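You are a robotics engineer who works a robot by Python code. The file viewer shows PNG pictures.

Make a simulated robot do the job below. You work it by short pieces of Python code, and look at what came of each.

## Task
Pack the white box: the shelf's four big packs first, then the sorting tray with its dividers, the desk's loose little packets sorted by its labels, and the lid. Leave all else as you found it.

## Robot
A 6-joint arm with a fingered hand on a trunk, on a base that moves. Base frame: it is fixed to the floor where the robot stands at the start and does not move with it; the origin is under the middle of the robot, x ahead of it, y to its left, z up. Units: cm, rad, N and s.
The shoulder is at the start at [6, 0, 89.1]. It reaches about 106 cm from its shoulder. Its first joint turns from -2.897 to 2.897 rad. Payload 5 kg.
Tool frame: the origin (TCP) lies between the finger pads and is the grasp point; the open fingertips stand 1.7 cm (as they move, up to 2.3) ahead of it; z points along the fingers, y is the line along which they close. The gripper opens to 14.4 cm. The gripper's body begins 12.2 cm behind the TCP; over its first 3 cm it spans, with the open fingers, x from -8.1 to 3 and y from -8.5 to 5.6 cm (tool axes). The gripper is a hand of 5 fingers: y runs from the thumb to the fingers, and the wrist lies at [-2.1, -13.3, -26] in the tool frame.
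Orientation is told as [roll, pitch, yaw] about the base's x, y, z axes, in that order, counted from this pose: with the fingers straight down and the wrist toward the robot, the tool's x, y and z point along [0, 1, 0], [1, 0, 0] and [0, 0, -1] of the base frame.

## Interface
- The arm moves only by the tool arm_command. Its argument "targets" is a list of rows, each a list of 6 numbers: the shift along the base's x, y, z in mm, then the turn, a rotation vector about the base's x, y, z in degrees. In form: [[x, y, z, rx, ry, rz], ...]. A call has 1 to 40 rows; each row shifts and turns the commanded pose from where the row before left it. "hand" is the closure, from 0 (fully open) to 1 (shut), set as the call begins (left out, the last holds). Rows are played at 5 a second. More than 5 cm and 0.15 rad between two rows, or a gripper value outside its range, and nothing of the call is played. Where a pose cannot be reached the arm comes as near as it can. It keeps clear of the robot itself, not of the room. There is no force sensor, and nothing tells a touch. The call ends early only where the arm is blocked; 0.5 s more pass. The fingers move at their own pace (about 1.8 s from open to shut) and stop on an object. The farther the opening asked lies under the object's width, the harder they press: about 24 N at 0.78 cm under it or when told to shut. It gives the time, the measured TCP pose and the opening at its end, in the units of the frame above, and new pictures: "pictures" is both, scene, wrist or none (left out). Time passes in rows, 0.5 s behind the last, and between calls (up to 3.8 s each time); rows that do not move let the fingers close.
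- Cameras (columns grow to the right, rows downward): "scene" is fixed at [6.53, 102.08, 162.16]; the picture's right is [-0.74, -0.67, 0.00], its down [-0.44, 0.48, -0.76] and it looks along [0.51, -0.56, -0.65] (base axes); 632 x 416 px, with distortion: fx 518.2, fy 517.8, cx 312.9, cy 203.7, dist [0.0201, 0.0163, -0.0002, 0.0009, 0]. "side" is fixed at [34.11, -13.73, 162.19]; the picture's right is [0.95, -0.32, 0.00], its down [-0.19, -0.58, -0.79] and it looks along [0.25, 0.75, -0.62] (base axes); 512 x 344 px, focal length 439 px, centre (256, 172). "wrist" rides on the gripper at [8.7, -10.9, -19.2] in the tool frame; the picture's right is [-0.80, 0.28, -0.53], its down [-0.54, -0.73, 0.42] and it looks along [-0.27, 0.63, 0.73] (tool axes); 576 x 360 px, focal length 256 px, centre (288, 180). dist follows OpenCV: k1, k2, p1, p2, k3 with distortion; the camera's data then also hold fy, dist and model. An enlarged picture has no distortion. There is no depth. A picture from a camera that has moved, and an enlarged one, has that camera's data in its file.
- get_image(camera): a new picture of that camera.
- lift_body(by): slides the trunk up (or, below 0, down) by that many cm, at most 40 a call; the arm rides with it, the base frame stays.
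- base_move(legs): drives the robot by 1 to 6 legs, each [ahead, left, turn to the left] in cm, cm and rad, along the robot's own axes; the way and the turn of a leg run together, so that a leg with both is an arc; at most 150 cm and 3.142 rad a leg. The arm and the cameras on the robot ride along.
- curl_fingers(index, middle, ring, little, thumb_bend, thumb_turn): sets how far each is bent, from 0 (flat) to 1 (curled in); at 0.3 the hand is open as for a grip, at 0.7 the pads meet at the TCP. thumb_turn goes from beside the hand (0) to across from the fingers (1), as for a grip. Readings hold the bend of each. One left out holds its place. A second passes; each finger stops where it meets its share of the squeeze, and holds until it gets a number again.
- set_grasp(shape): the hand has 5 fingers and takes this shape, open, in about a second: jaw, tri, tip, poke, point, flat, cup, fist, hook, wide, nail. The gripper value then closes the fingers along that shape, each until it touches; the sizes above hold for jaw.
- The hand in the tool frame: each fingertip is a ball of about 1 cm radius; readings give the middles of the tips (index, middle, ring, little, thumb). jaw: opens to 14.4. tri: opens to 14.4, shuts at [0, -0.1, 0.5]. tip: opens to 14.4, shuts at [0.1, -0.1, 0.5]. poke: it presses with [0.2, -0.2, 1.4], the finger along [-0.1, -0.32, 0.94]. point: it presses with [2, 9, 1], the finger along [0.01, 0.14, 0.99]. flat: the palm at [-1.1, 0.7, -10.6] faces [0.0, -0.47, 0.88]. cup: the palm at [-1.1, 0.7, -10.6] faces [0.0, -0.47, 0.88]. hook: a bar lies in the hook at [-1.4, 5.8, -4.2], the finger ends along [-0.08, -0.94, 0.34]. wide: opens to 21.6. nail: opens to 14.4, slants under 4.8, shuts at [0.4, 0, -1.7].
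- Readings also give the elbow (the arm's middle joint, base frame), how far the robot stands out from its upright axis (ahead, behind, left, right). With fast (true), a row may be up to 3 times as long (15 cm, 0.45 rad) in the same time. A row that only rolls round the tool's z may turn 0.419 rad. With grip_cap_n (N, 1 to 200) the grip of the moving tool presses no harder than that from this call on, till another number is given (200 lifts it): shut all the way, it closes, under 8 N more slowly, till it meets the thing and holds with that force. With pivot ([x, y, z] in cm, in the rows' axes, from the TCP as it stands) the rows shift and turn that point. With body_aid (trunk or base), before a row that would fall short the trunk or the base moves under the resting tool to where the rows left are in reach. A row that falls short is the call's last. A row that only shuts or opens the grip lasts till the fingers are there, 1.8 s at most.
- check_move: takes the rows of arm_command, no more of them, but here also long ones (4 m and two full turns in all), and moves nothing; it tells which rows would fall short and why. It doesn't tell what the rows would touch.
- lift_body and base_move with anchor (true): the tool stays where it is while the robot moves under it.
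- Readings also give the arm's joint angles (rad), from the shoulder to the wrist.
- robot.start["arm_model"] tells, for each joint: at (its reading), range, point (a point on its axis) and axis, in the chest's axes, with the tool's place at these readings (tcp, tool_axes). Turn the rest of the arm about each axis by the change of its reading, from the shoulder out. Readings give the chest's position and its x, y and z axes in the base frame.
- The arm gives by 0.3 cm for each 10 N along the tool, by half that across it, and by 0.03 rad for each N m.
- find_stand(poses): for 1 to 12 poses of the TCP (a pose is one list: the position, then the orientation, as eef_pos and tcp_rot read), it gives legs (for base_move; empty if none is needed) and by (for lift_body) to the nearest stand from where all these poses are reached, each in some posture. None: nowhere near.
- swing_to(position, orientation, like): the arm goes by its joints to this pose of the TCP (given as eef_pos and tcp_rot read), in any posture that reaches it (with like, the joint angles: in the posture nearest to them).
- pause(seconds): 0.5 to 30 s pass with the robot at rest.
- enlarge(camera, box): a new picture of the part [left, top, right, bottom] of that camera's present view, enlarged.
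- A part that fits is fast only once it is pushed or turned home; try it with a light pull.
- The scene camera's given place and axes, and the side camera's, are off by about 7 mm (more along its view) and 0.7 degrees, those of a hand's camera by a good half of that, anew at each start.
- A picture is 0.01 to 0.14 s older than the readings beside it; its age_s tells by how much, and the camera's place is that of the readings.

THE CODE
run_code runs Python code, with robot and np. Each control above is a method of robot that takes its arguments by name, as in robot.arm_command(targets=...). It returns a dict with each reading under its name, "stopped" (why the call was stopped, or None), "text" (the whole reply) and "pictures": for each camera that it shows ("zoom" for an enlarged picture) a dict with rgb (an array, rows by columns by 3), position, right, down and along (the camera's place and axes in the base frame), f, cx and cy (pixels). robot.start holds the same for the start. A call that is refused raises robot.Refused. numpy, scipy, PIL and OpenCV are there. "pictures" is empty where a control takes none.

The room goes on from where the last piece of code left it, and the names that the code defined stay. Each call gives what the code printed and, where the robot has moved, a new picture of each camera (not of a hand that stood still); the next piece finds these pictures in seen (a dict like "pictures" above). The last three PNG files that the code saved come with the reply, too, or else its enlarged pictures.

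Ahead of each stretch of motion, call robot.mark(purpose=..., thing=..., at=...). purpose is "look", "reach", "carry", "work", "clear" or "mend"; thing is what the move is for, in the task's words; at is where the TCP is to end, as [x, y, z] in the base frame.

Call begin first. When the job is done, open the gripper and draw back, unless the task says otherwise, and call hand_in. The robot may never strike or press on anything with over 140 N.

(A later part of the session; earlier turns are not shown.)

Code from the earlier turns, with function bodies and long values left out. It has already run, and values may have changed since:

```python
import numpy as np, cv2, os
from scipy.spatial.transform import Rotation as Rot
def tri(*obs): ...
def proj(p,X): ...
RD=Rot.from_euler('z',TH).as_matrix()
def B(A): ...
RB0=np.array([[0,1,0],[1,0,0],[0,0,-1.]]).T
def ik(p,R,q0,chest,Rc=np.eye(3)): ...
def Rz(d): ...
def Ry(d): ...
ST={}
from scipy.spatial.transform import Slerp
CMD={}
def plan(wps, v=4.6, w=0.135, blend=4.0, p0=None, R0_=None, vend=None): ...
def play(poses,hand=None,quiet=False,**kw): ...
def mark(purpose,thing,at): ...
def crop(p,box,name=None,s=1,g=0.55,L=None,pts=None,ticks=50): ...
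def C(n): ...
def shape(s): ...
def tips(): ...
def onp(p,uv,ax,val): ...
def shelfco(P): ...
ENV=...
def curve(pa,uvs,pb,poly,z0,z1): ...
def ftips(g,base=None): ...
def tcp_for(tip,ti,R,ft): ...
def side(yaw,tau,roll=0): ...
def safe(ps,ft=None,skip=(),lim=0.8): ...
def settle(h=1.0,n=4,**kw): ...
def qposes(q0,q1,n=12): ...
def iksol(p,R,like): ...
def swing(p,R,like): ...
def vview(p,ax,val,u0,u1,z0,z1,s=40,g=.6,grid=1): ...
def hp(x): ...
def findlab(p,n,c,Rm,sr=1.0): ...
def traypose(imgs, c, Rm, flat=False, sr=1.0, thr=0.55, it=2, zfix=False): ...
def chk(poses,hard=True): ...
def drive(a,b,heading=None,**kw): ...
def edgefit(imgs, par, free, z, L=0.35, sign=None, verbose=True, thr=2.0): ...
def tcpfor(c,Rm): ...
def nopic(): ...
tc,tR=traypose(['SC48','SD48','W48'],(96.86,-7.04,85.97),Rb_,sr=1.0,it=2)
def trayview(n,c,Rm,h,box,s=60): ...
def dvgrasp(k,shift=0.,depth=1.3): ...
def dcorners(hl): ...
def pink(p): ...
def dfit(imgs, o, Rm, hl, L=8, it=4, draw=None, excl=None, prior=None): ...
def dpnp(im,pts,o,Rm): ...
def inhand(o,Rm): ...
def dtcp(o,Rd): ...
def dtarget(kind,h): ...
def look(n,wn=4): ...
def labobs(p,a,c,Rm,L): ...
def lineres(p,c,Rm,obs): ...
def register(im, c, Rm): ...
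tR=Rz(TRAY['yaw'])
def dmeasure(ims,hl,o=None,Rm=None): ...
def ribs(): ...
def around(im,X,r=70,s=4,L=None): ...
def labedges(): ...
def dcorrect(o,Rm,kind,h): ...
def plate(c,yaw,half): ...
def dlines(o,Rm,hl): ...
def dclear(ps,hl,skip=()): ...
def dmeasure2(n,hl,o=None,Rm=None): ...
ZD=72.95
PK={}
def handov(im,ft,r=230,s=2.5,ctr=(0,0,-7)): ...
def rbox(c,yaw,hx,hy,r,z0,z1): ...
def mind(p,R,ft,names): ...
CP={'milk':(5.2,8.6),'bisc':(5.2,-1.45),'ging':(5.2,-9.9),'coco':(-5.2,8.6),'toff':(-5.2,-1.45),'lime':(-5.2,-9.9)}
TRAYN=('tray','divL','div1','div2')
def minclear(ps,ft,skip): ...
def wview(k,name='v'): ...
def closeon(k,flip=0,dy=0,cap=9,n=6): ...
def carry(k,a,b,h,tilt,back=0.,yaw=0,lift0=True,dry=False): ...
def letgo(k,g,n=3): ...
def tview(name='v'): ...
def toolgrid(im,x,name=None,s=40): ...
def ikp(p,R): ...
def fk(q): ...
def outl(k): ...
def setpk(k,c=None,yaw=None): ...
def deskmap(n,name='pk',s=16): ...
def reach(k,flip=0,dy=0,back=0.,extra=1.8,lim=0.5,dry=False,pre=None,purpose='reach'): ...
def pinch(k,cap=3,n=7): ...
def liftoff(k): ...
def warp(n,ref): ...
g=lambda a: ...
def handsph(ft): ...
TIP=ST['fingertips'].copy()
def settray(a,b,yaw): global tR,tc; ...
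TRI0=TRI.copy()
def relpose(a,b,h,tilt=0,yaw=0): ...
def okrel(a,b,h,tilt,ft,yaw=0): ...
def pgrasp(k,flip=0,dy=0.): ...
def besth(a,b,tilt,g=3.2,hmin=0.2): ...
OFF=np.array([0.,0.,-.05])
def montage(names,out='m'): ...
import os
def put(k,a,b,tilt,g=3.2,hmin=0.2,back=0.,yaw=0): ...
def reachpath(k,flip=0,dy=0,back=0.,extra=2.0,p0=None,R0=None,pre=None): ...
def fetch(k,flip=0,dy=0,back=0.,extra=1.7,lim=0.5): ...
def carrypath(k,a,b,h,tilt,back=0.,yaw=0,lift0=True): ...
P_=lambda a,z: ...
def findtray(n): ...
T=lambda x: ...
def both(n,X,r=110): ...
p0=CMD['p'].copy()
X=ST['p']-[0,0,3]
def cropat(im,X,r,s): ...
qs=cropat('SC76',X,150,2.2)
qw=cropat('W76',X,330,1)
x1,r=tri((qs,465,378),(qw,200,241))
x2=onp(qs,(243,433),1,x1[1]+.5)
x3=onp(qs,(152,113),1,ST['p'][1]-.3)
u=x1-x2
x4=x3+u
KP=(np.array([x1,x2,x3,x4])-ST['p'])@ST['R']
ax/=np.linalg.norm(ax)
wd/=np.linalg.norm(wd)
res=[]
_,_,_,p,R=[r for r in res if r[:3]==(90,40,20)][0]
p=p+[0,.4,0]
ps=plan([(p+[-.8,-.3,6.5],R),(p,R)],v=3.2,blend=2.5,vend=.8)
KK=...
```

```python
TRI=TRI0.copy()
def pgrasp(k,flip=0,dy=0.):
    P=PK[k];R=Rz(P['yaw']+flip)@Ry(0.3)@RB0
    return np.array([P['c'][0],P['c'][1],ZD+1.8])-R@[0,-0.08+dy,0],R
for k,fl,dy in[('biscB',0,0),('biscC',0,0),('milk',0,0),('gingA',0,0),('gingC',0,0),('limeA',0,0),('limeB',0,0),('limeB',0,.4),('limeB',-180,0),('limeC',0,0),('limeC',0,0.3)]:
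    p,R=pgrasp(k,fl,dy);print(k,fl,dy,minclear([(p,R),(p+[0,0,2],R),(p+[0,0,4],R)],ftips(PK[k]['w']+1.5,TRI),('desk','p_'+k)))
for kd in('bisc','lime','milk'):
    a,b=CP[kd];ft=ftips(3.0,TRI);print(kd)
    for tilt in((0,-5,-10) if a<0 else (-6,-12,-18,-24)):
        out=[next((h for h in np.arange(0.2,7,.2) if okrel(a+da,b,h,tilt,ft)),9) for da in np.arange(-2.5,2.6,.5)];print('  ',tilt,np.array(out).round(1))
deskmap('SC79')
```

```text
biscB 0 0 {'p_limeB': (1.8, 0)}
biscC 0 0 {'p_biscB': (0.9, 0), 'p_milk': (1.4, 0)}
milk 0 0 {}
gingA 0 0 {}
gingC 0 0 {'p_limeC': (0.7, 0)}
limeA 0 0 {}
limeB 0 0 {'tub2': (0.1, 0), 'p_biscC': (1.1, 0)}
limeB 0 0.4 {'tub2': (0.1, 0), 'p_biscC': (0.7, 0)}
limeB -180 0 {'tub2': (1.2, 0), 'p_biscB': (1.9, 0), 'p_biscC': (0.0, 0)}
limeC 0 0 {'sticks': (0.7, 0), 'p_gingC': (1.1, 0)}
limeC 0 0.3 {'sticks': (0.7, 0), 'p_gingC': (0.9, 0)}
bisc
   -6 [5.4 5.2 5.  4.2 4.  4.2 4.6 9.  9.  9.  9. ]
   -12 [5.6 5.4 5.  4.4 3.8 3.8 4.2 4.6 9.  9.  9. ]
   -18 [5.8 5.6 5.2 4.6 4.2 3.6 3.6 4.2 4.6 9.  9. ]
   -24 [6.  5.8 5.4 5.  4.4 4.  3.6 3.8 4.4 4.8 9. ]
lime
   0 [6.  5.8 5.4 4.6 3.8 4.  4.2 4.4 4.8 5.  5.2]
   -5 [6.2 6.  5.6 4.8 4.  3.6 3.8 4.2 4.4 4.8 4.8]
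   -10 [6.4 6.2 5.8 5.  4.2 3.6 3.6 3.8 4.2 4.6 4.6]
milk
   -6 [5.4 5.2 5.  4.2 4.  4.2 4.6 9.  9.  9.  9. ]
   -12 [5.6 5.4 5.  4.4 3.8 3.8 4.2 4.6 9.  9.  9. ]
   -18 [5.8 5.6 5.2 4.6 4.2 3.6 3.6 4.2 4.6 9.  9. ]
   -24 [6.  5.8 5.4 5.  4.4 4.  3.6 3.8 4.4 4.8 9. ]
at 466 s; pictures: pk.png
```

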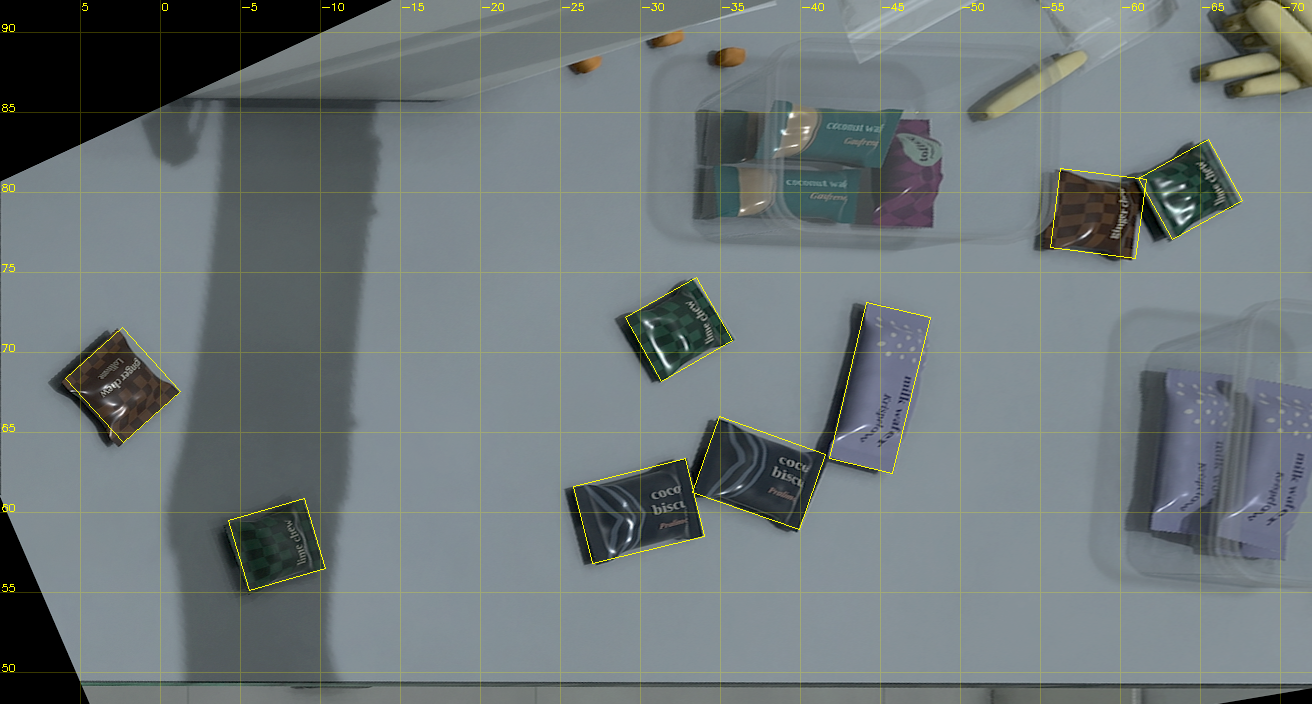

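```python
p,R=pgrasp('limeB',14);print(minclear([(p,R),(p+[0,0,2],R),(p+[0,0,4],R)],ftips(5.4,TRI),('desk','p_limeB')))
p,R=pgrasp('milk');p0=CMD['p'].copy()
ps=plan([((80,-22,97),Slerp([0,1],Rot.from_matrix([CMD['R'],R]))(.6).as_matrix()),(p+[0,0,12],R)],blend=8)
print(minclear(ps,ST['fingertips'],()),minclear(ps[-1:],TRI,()));chk(ps)
mark('reach','milk wafer packet',p);play(ps);shape('tri')
ps=plan([(p-OFF+[0,0,4],R),(p-OFF,R)],vend=.7,v=2.4);print(minclear(ps,ftips(5.2,TRI),('desk','p_milk')),len(ps))
play(ps,hand=1-5.2/14.4,grip_cap_n=20);print(ST['p']-p,tips()[[0,1,4],2]);wview('milk','a0')
pinch('milk',cap=4,n=6);wview('milk','a1');montage(['a0','a1'],'m');os.remove('a0.png');os.remove('a1.png')
```

```text
{'tub2': (0.8, 0), 'p_biscC': (1.6, 0)}
{} {}
every row is in reach
t 469.8 p [ 67.75 -44.82  86.59] err [-0.01  0.1  -0.16] rerr [ 0.35 -0.08 -0.09] open 1.89 q [ 0.61  0.34  0.    1.45 -0.05  1.97 -2.65] chest [ 14.65 -25.57  85.78] stopped None
[[1.18, 7.98, 0.48], [-1.3, 7.29, 0.65], [-3.5, -1.01, -7.82], [-5.18, -1.2, -8.72], [0.0, -8.12, 0.26]] 13.51
{} 8
t 472.8 p [ 67.7  -44.69  74.79] err [-0.06  0.23 -0.01] rerr [-0.06  0.19 -0.26] open 5.24 q [ 0.61  0.43  0.    1.63  0.1   1.67 -2.65] chest [ 14.66 -25.59  85.78] stopped None
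[-0.06  0.23  0.04] [74.24 74.2  74.47]
t 475.3 p [ 67.74 -44.64  74.81] err [-0.02  0.27  0.01] rerr [-0.   -0.06 -0.26] open 0.02 q [ 0.61  0.42  0.    1.63  0.1   1.67 -2.65] chest [ 14.65 -25.57  85.79] stopped None
[[1.35, 0.77, 0.64], [-1.18, 0.66, 0.68], [-0.06, -1.11, 0.61]]
at 476 s; pictures: scene, wrist, side, m.png
```

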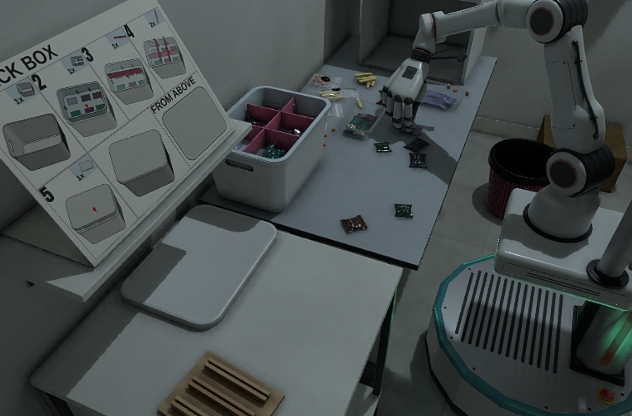

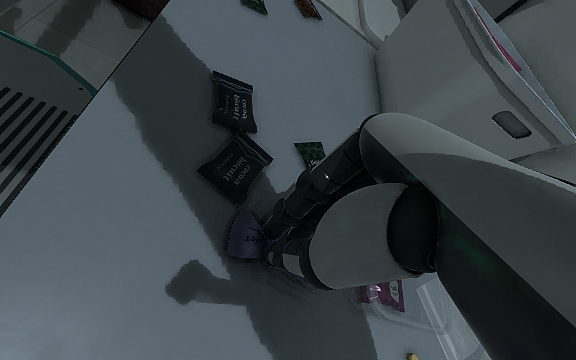

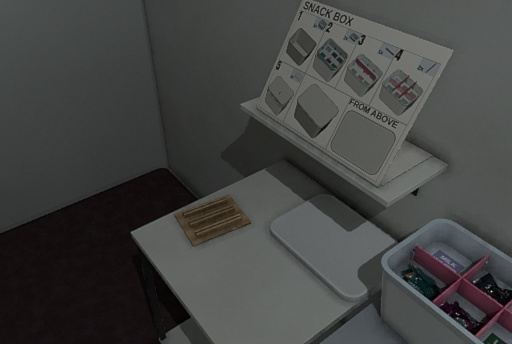

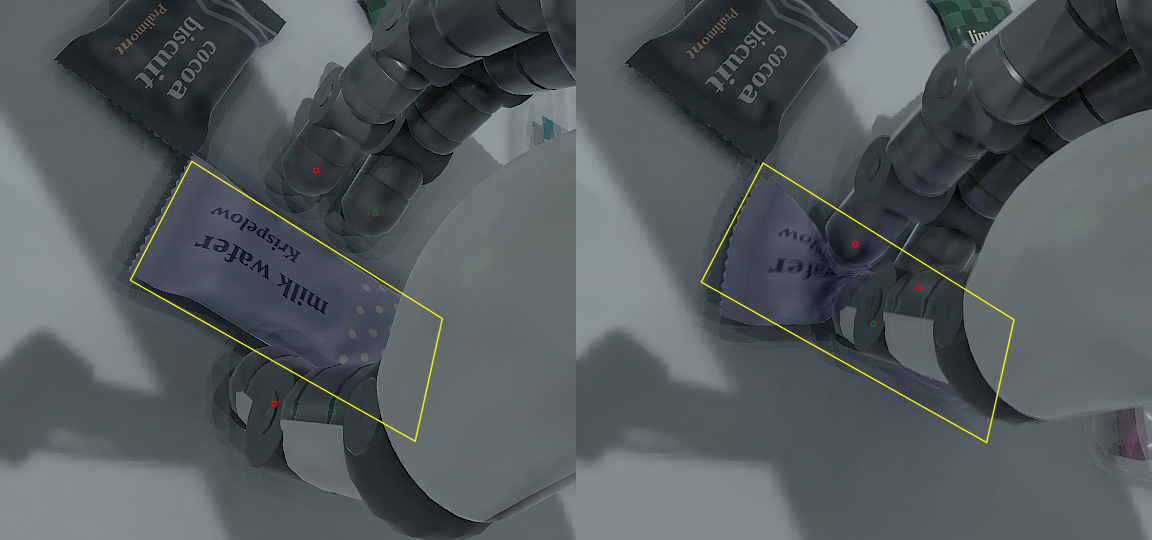

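```python
def put(k,a,b,tilt,g=3.0,hmin=0.2,back=0.,yaw=0):
    h=next((h for h in np.arange(hmin,7.5,.1) if okrel(a,b,h,tilt,ftips(g,TRI),yaw)),None);print('release height',h);assert h is not None
    ps=carry(k,a,b,h,tilt,back=back,yaw=yaw,dry=True)
    mark('carry',PK[k]['name']+' packet',ps[-1][0]);play(ps,quiet=True);tview('b0')
    p,R=CMD['p'].copy(),CMD['R'].copy();up=max(95.2-p[2],2);dx=-.25*(tilt<-5)
    mark('clear',PK[k]['name']+' packet',p+[dx*up,0,up]);play([(p,R)]*3+[(p+np.array([dx,0,1])*up*f,R) for f in(.3,1)],hand=1-g/14.4,grip_cap_n=12);ENV.pop('p_'+k,None);tview('b1')
    montage(['b0','b1'],'r');os.remove('b0.png');os.remove('b1.png')
def reachpath(k,flip=0,dy=0,back=0.,extra=2.0,p0=None,R0=None,pre=None):
    p,R=pgrasp(k,flip,dy);p0=CMD['p'];R0=CMD['R'];w=[];fw=np.clip(68-p[0],0,6)
    if p0[0]>84:
        if p0[2]<94: w+=[(np.array([p0[0],p0[1],96.]),None)]
        t=np.clip((p0[0]-76)/max(p0[0]-p[0],1),0,1);Rmid=Slerp([0,1],Rot.from_matrix([R0,R]))(min(1,t*.9)).as_matrix()
        w+=[(np.array([76 if p[0]<76 else (p[0]-back if p[1]<-50 else min(76,p[0]-back)),p0[1]+(p[1]-p0[1])*min(t,.6),96.3]),Rmid)]
    w+=[(p+[fw*.7-back,0,9],R),(p+[0,0,3],R),(p,R)]
    return plan(w,blend=6,vend=.8),p,R
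def fetch(k,flip=0,dy=0,back=0.,extra=1.6,lim=0.5):
    reach(k,flip,dy,back,extra,lim);wview(k,'a0');pinch(k,cap=4,n=6);wview(k,'a1');montage(['a0','a1'],'m');os.remove('a0.png');os.remove('a1.png')
OFF=np.array([-.03,.15,0.])
put('milk',5.0,8.85,-16)
fetch('biscC')
```

```text
release height 3.6000000000000014
milk 21 {'tray': (1.6, 20), 'divL': (1.5, 20)}
every row is in reach
t 486.8 p [99.4   1.69 95.12] err [-0.09  0.23 -0.08] rerr [-0.22  0.02  0.15] open 2.97 q [-0.41  0.59  0.    1.   -0.72  0.86  0.41] chest [ 14.67 -25.36  85.86] stopped None
biscC 17 0 {} {'divL': (1.9, 0), 'tray': (1.7, 3), 'p_biscB': (0.9, 16)}
every row is in reach
t 490.4 p [ 62.43 -37.47  74.72] err [-0.1   0.16 -0.03] rerr [0.18 0.17 0.03] open 5.86 q [ 0.32 -0.27  0.    2.44 -0.11  0.38 -0.07] chest [ 14.58 -25.52  85.93] stopped None
off target [-0.07  0.01 -0.03] [74.17 74.23 74.32]
t 492.3 p [ 62.47 -37.48  74.74] err [-0.06  0.15 -0.01] rerr [0.18 0.17 0.03] open 1.9 q [ 0.32 -0.27  0.    2.44 -0.11  0.38 -0.07] chest [ 14.57 -25.51  85.93] stopped None
[[1.17, 2.08, 0.55], [-1.23, 1.59, 0.67], [0.09, -2.35, 0.46]]
at 493 s; pictures: scene, wrist, side, r.png, m.png
```

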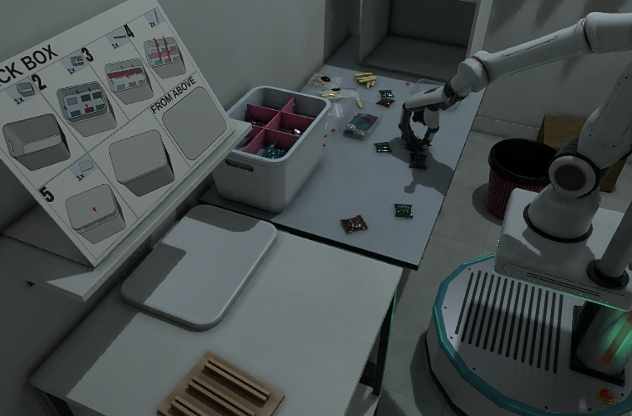

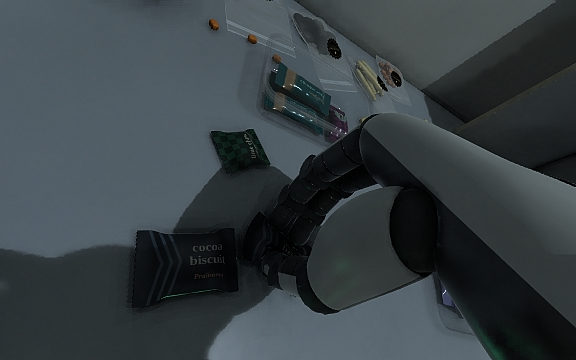

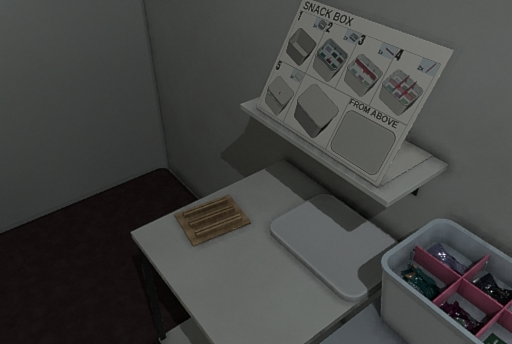

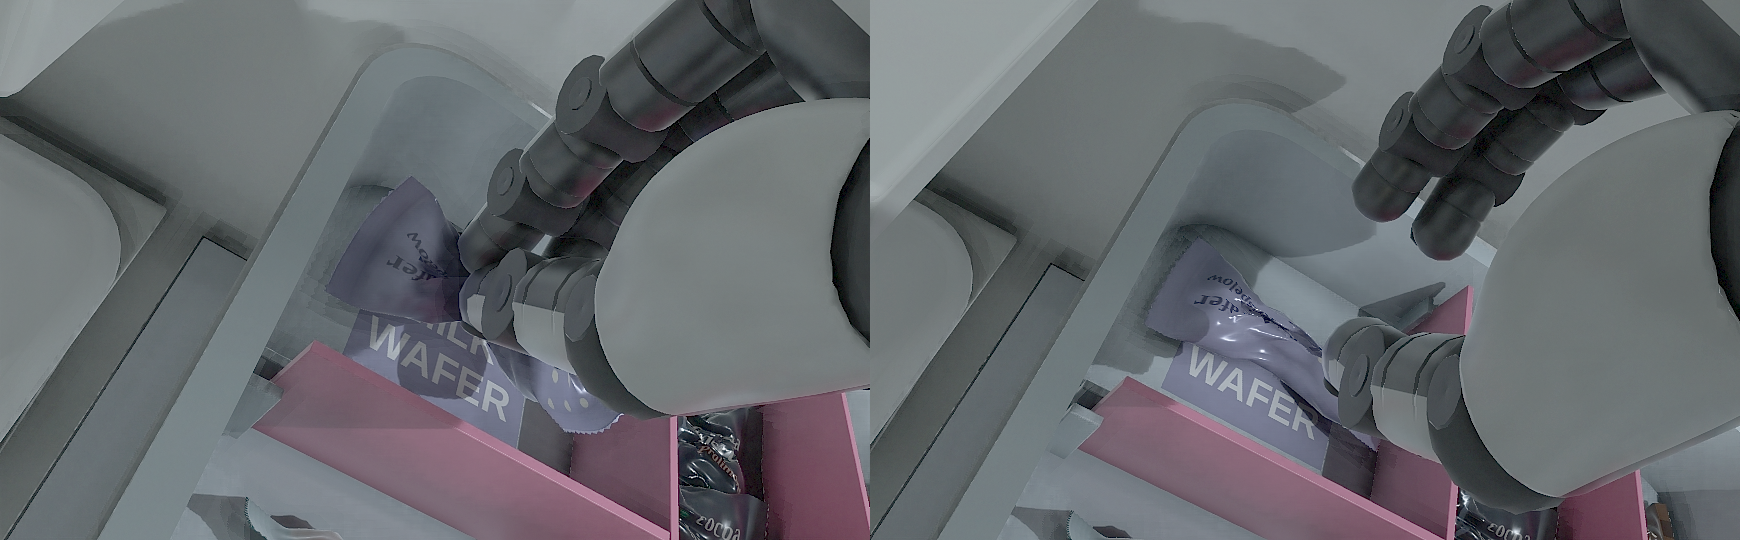

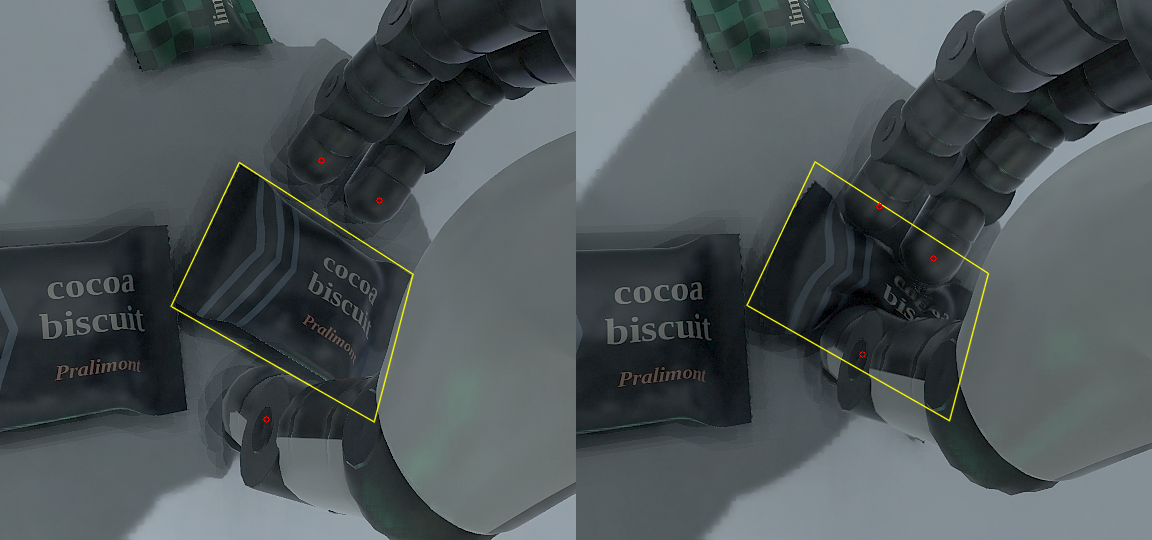

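```python
play([(CMD['p'],CMD['R'])]*3,hand=1,grip_cap_n=6);print(ST['fingertips'][[0,1,4]].tolist());wview('biscC','v0')
liftoff('biscC')
```

```text
t 494.9 p [ 62.46 -37.48  74.96] err [-0.07  0.15  0.21] rerr [0.05 0.15 0.03] open 0.0 q [ 0.32 -0.27  0.    2.44 -0.11  0.38 -0.07] chest [ 14.56 -25.51  85.93] stopped None
[[1.28, 0.47, 0.65], [-1.19, 0.59, 0.69], [0.1, -1.28, 0.57]]
t 497.0 p [ 62.46 -37.5   78.88] err [-0.06  0.13 -0.07] rerr [0.05 0.15 0.14] open 0.0 q [ 0.32 -0.33  0.    2.39 -0.14  0.52 -0.11] chest [ 14.58 -25.51  85.92] stopped None
[[1.28, 0.47, 0.65], [-1.19, 0.59, 0.69], [0.16, -1.38, 0.61]]
at 497 s; pictures: scene, wrist, side, v0.png, v1.png
```

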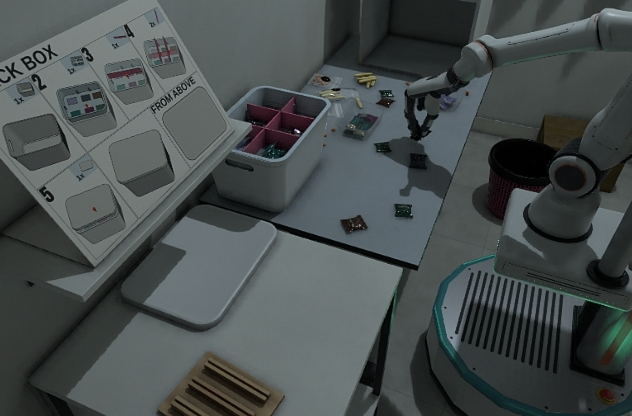

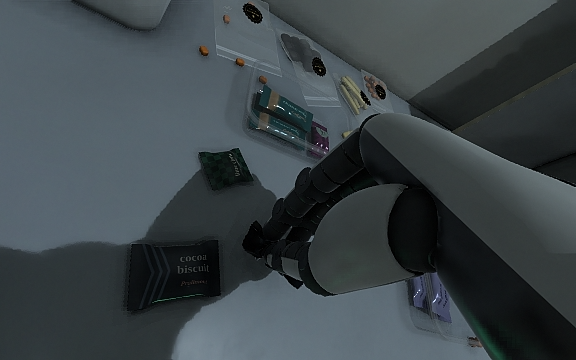

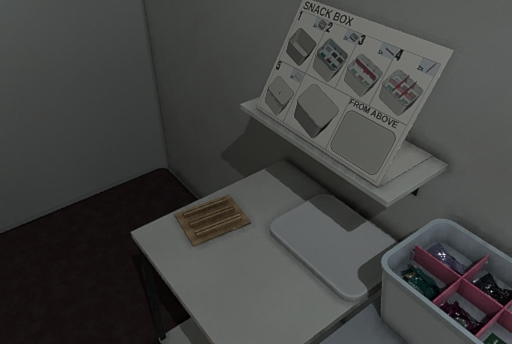

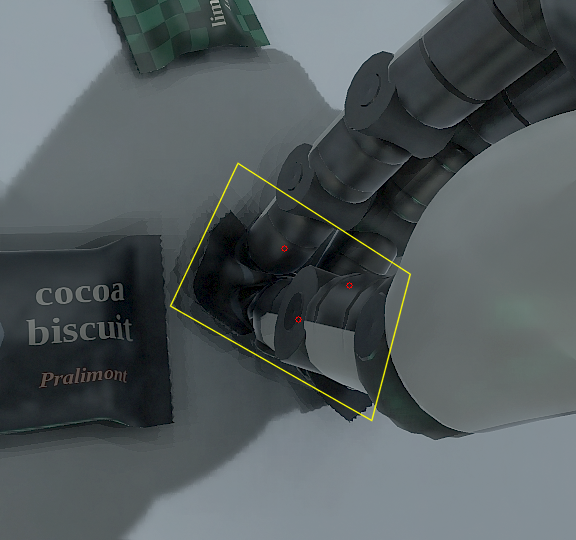

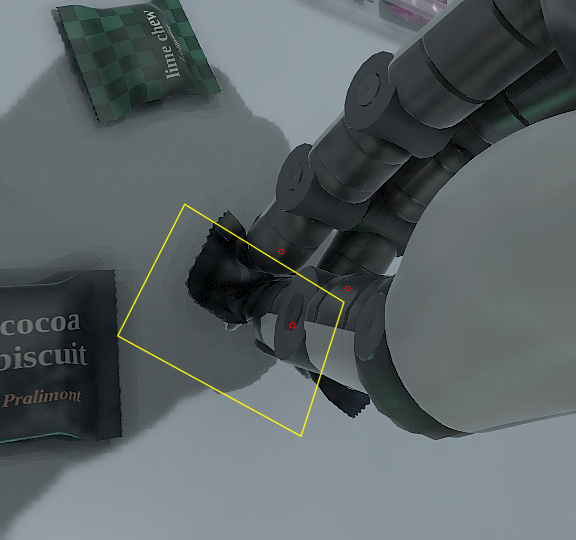

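```python
def pinch(k,cap=6,n=8):
    play([(CMD['p'],CMD['R'])]*n,hand=1,grip_cap_n=cap,quiet=True)
    if ST['opening']>.6:play([(CMD['p'],CMD['R'])]*2,quiet=True)
    print('pinched',ST['opening'],ST['fingertips'][[0,1,4]].tolist())
def fetch(k,flip=0,dy=0,back=0.,extra=1.6,lim=0.5):
    reach(k,flip,dy,back,extra,lim);wview(k,'a0');pinch(k);wview(k,'a1');montage(['a0','a1'],'m');os.remove('a0.png');os.remove('a1.png')
OFF=np.array([-.05,.15,-.04])
put('biscC',6.5,-1.3,-20,g=3.2,hmin=3.6)
fetch('limeB',flip=14)
```

```text
release height 4.300000000000001
biscC 18 {'tray': (1.1, 17)}
every row is in reach
t 503.7 p [101.2   -8.5   95.19] err [ 0.1   0.19 -0.01] rerr [0.11 0.18 0.31] open 3.14 q [-0.25  0.47  0.    1.2  -0.57  0.61  0.35] chest [ 14.65 -25.58  85.89] stopped None
limeB 15 0 {} {'divL': (1.7, 0), 'tray': (1.8, 3), 'tub2': (0.8, 14)}
every row is in reach
t 507.4 p [ 71.39 -32.38  74.79] err [-0.14  0.16  0.  ] rerr [ 0.13 -0.05  0.15] open 5.18 q [ 0.39  0.17  0.    1.98  0.52  1.02 -1.92] chest [ 14.53 -25.59  85.88] stopped None
off target [-0.09  0.01  0.04] [74.26 74.25 74.37]
pinched 0.0 [[1.34, 0.51, 0.57], [-1.29, 0.63, 0.53], [0.02, -1.36, 0.45]]
at 510 s; pictures: scene, wrist, side, r.png, m.png
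```

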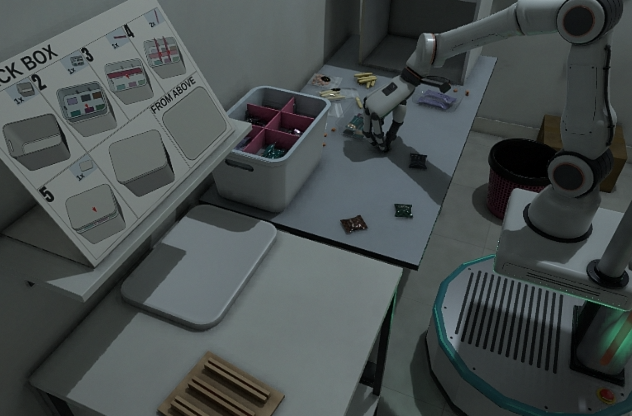

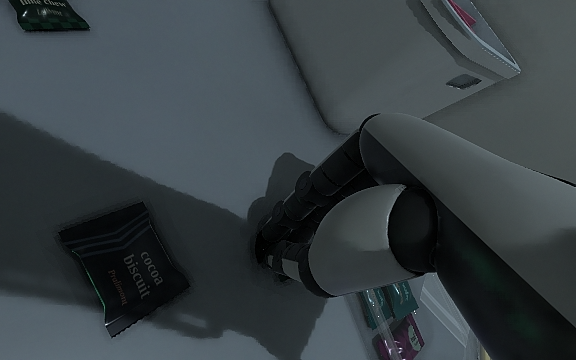

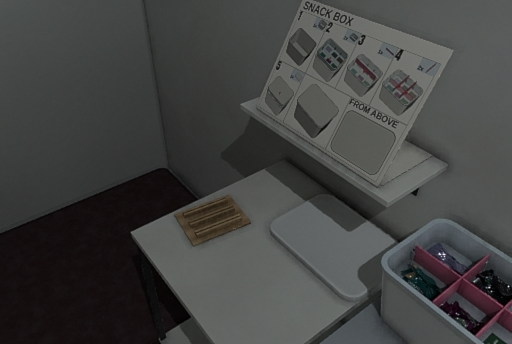

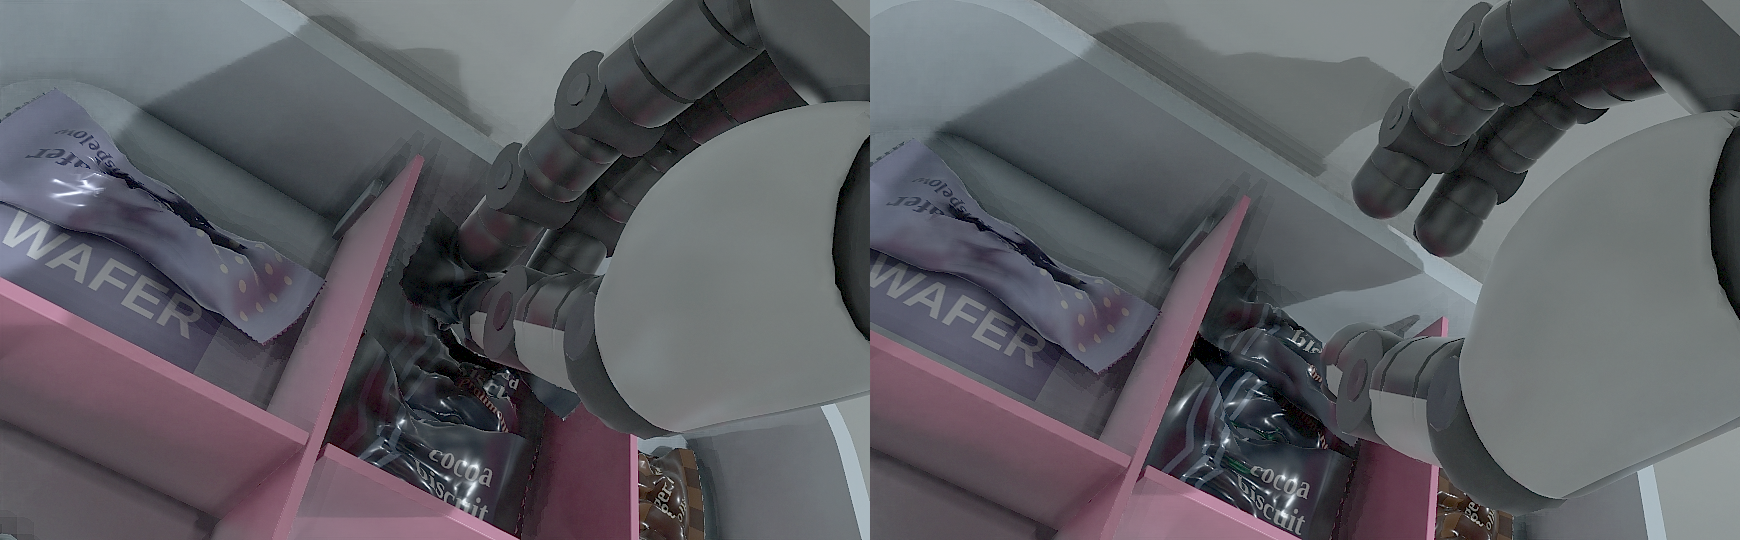

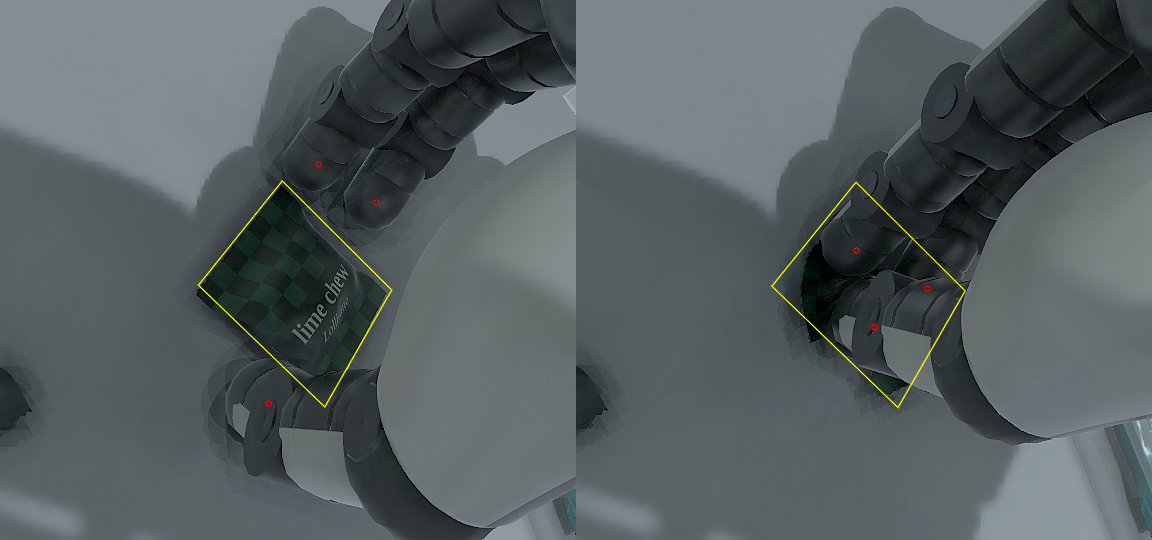

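```python
put('limeB',-4.5,-9.7,-9,g=2.8)
fetch('biscB')
```

```text
release height 3.6000000000000014
limeB 14 {'tub2': (1.1, 0), 'divL': (1.2, 13), 'div2': (1.6, 13)}
every row is in reach
t 515.3 p [ 90.02 -16.82  95.09] err [ 0.15  0.2  -0.11] rerr [0.28 0.   0.09] open 2.85 q [-0.13  0.21  0.    1.48 -0.35  0.77  0.01] chest [ 14.55 -25.55  85.87] stopped None
biscB 13 0 {} {'box': (2.0, 0), 'tray': (1.6, 0)}
every row is in reach
t 518.2 p [ 59.97 -30.05  74.7 ] err [-0.2   0.02 -0.09] rerr [ 0.2  -0.08  0.15] open 5.58 q [ 0.34 -0.31  0.    2.48  0.56  0.62 -1.3 ] chest [ 14.49 -25.43  85.91] stopped None
off target [-0.15 -0.13 -0.05] [74.11 74.13 74.29]
pinched 0.0 [[1.29, 0.42, 0.57], [-1.15, 0.66, 0.72], [0.02, -1.37, 0.64]]
at 521 s; pictures: scene, wrist, side, r.png, m.png
```

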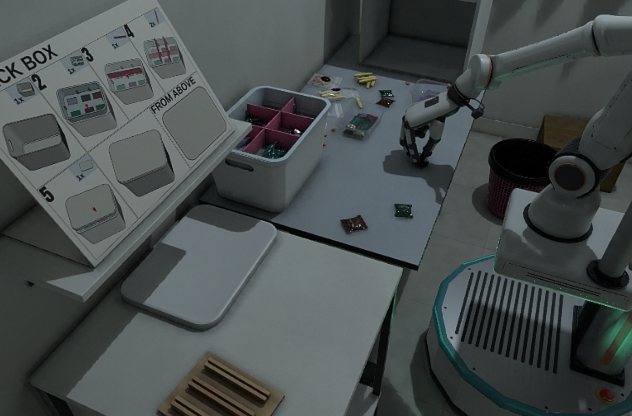

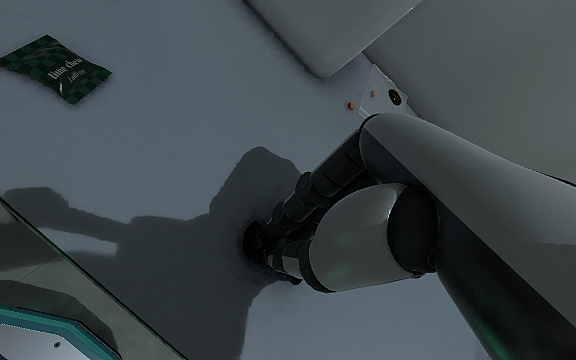

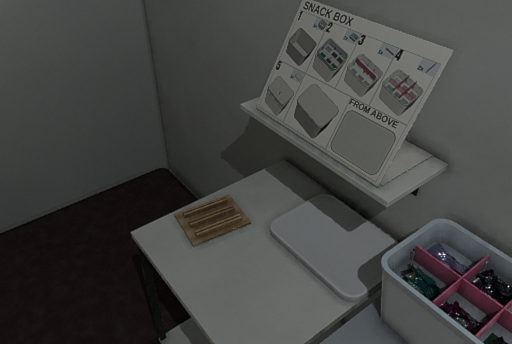

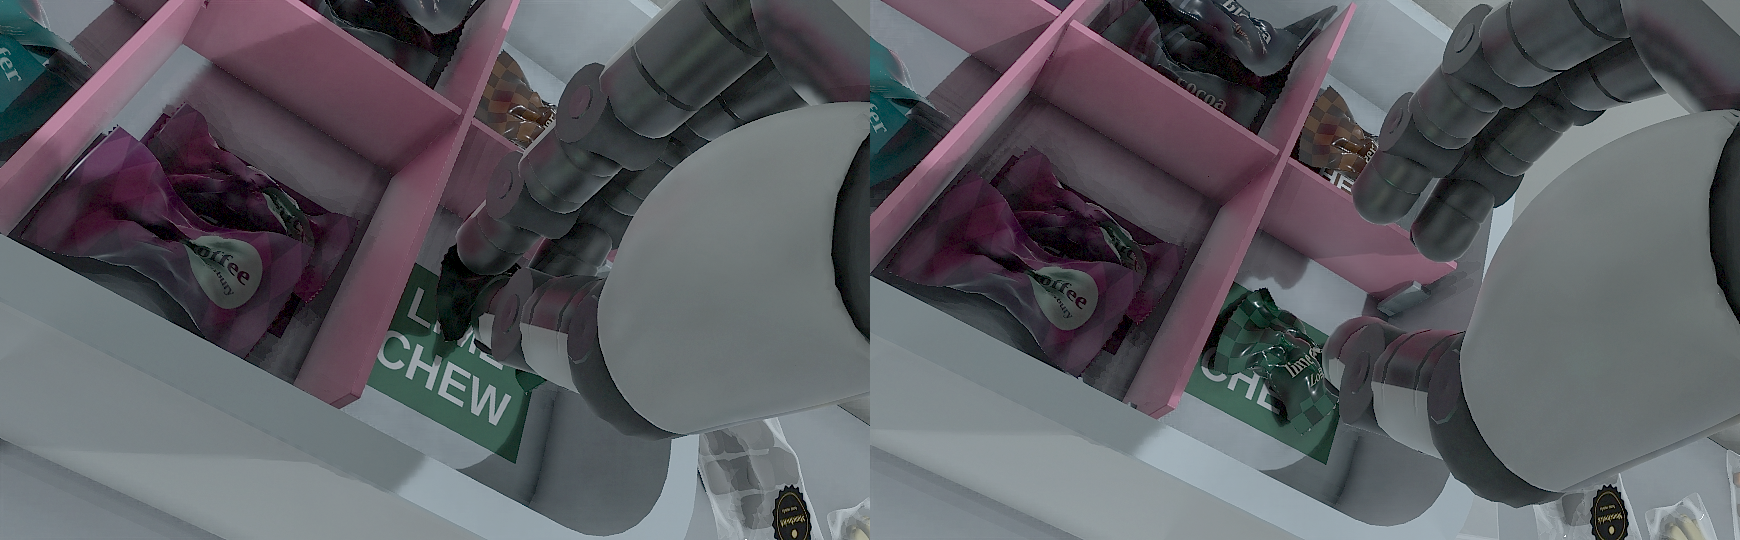

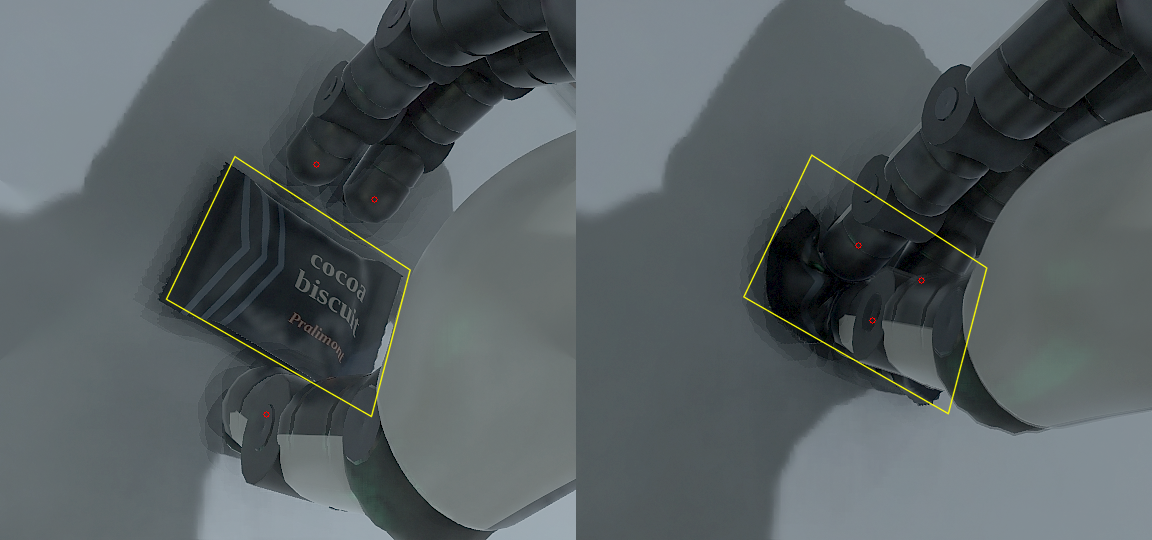

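```python
put('biscB',3.75,-1.3,-7,g=3.2,hmin=3.6)
fetch('gingC')
```

```text
release height 5.000000000000002
biscB 17 {'divL': (1.4, 16)}
every row is in reach
t 527.3 p [98.45 -8.4  95.09] err [-0.07  0.28 -0.11] rerr [0.34 0.07 0.26] open 3.16 q [-0.24  0.57  0.    0.95 -0.48  1.02  0.04] chest [ 14.56 -25.36  85.82] stopped None
gingC 18 0 {} {'p_limeC': (0.7, 17)}
every row is in reach
t 531.1 p [ 78.66 -58.68  74.84] err [-0.12  0.13  0.05] rerr [ 0.16 -0.09 -0.05] open 5.25 q [ 0.64  0.41  0.    1.65  0.4   0.67 -1.09] chest [ 14.63 -25.59  85.87] stopped None
off target [-0.07 -0.02  0.09] [74.25 74.25 74.47]
pinched 0.0 [[1.35, 0.38, 0.64], [-1.28, 0.65, 0.6], [-0.12, -1.47, 0.71]]
at 534 s; pictures: scene, wrist, side, r.png, m.png
```

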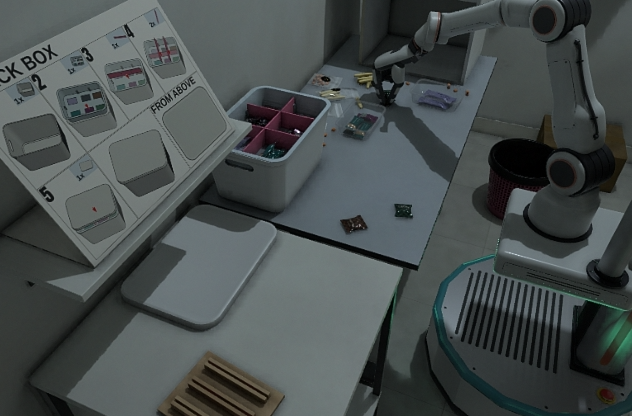

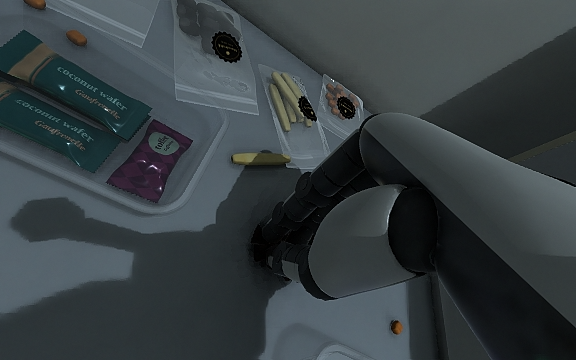

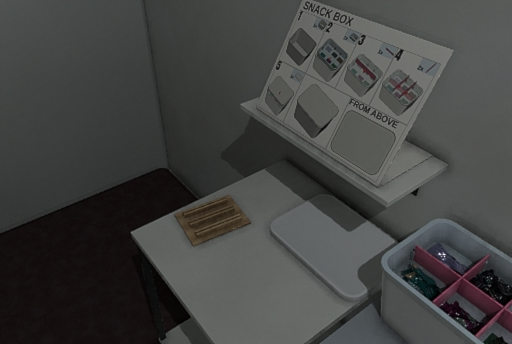

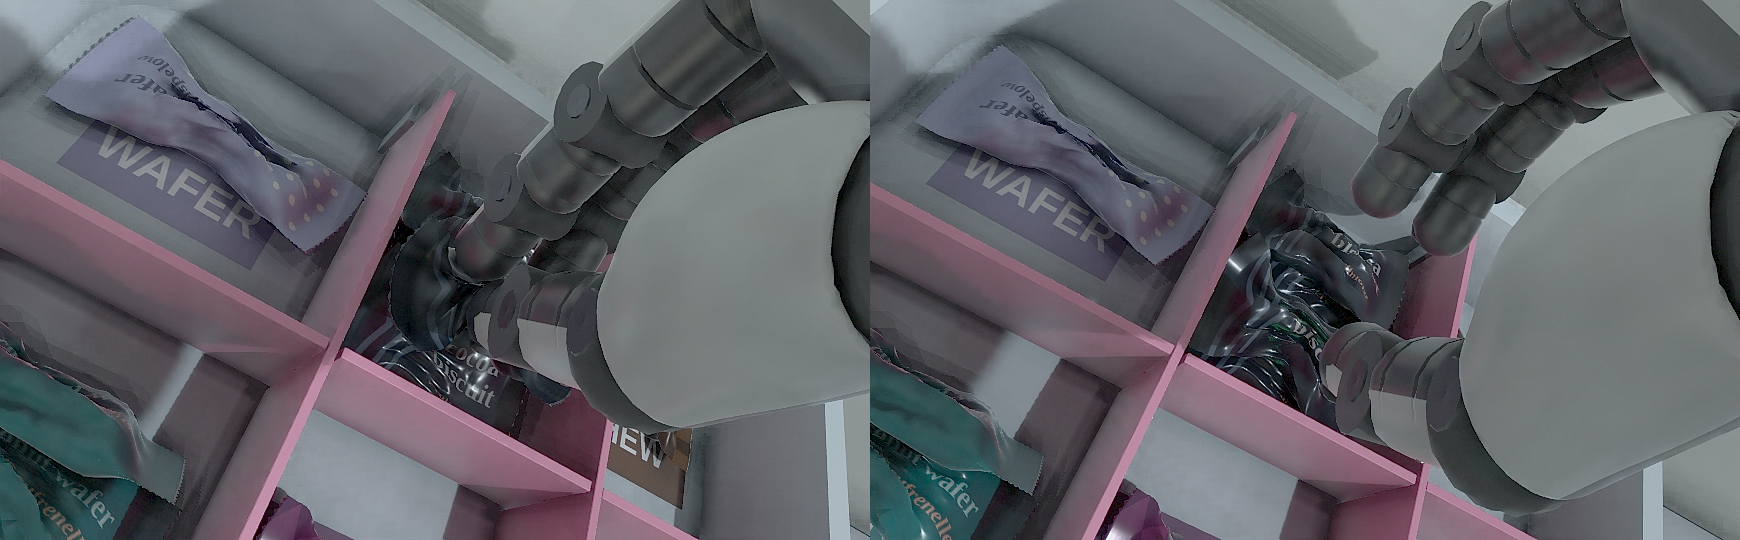

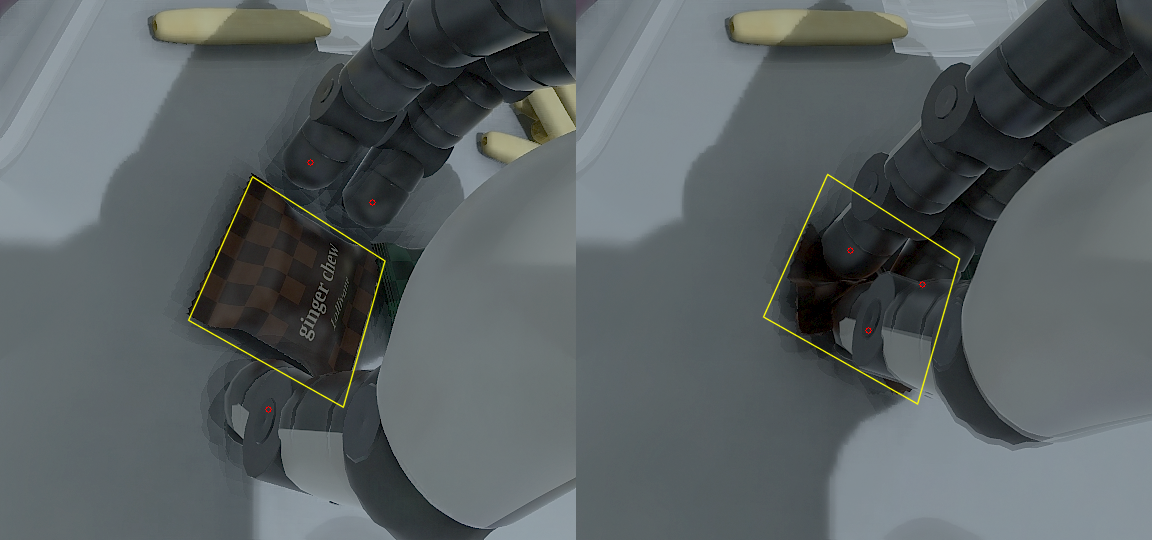

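```python
put('gingC',4.2,-9.9,-9,g=3.0,hmin=3.0)
deskmap('SC80')
```

```text
release height 4.300000000000001
gingC 19 {'p_limeC': (0.4, 0), 'divL': (1.2, 18), 'div2': (1.9, 18)}
every row is in reach
t 540.1 p [ 98.69 -16.89  95.06] err [-0.05  0.39 -0.14] rerr [-0.17  0.12  0.02] open 3.1 q [-0.11  0.49  0.    1.09 -0.35  0.89 -0.07] chest [ 14.69 -25.59  85.83] stopped None
at 540 s; pictures: scene, wrist, side, r.png, pk.png
```

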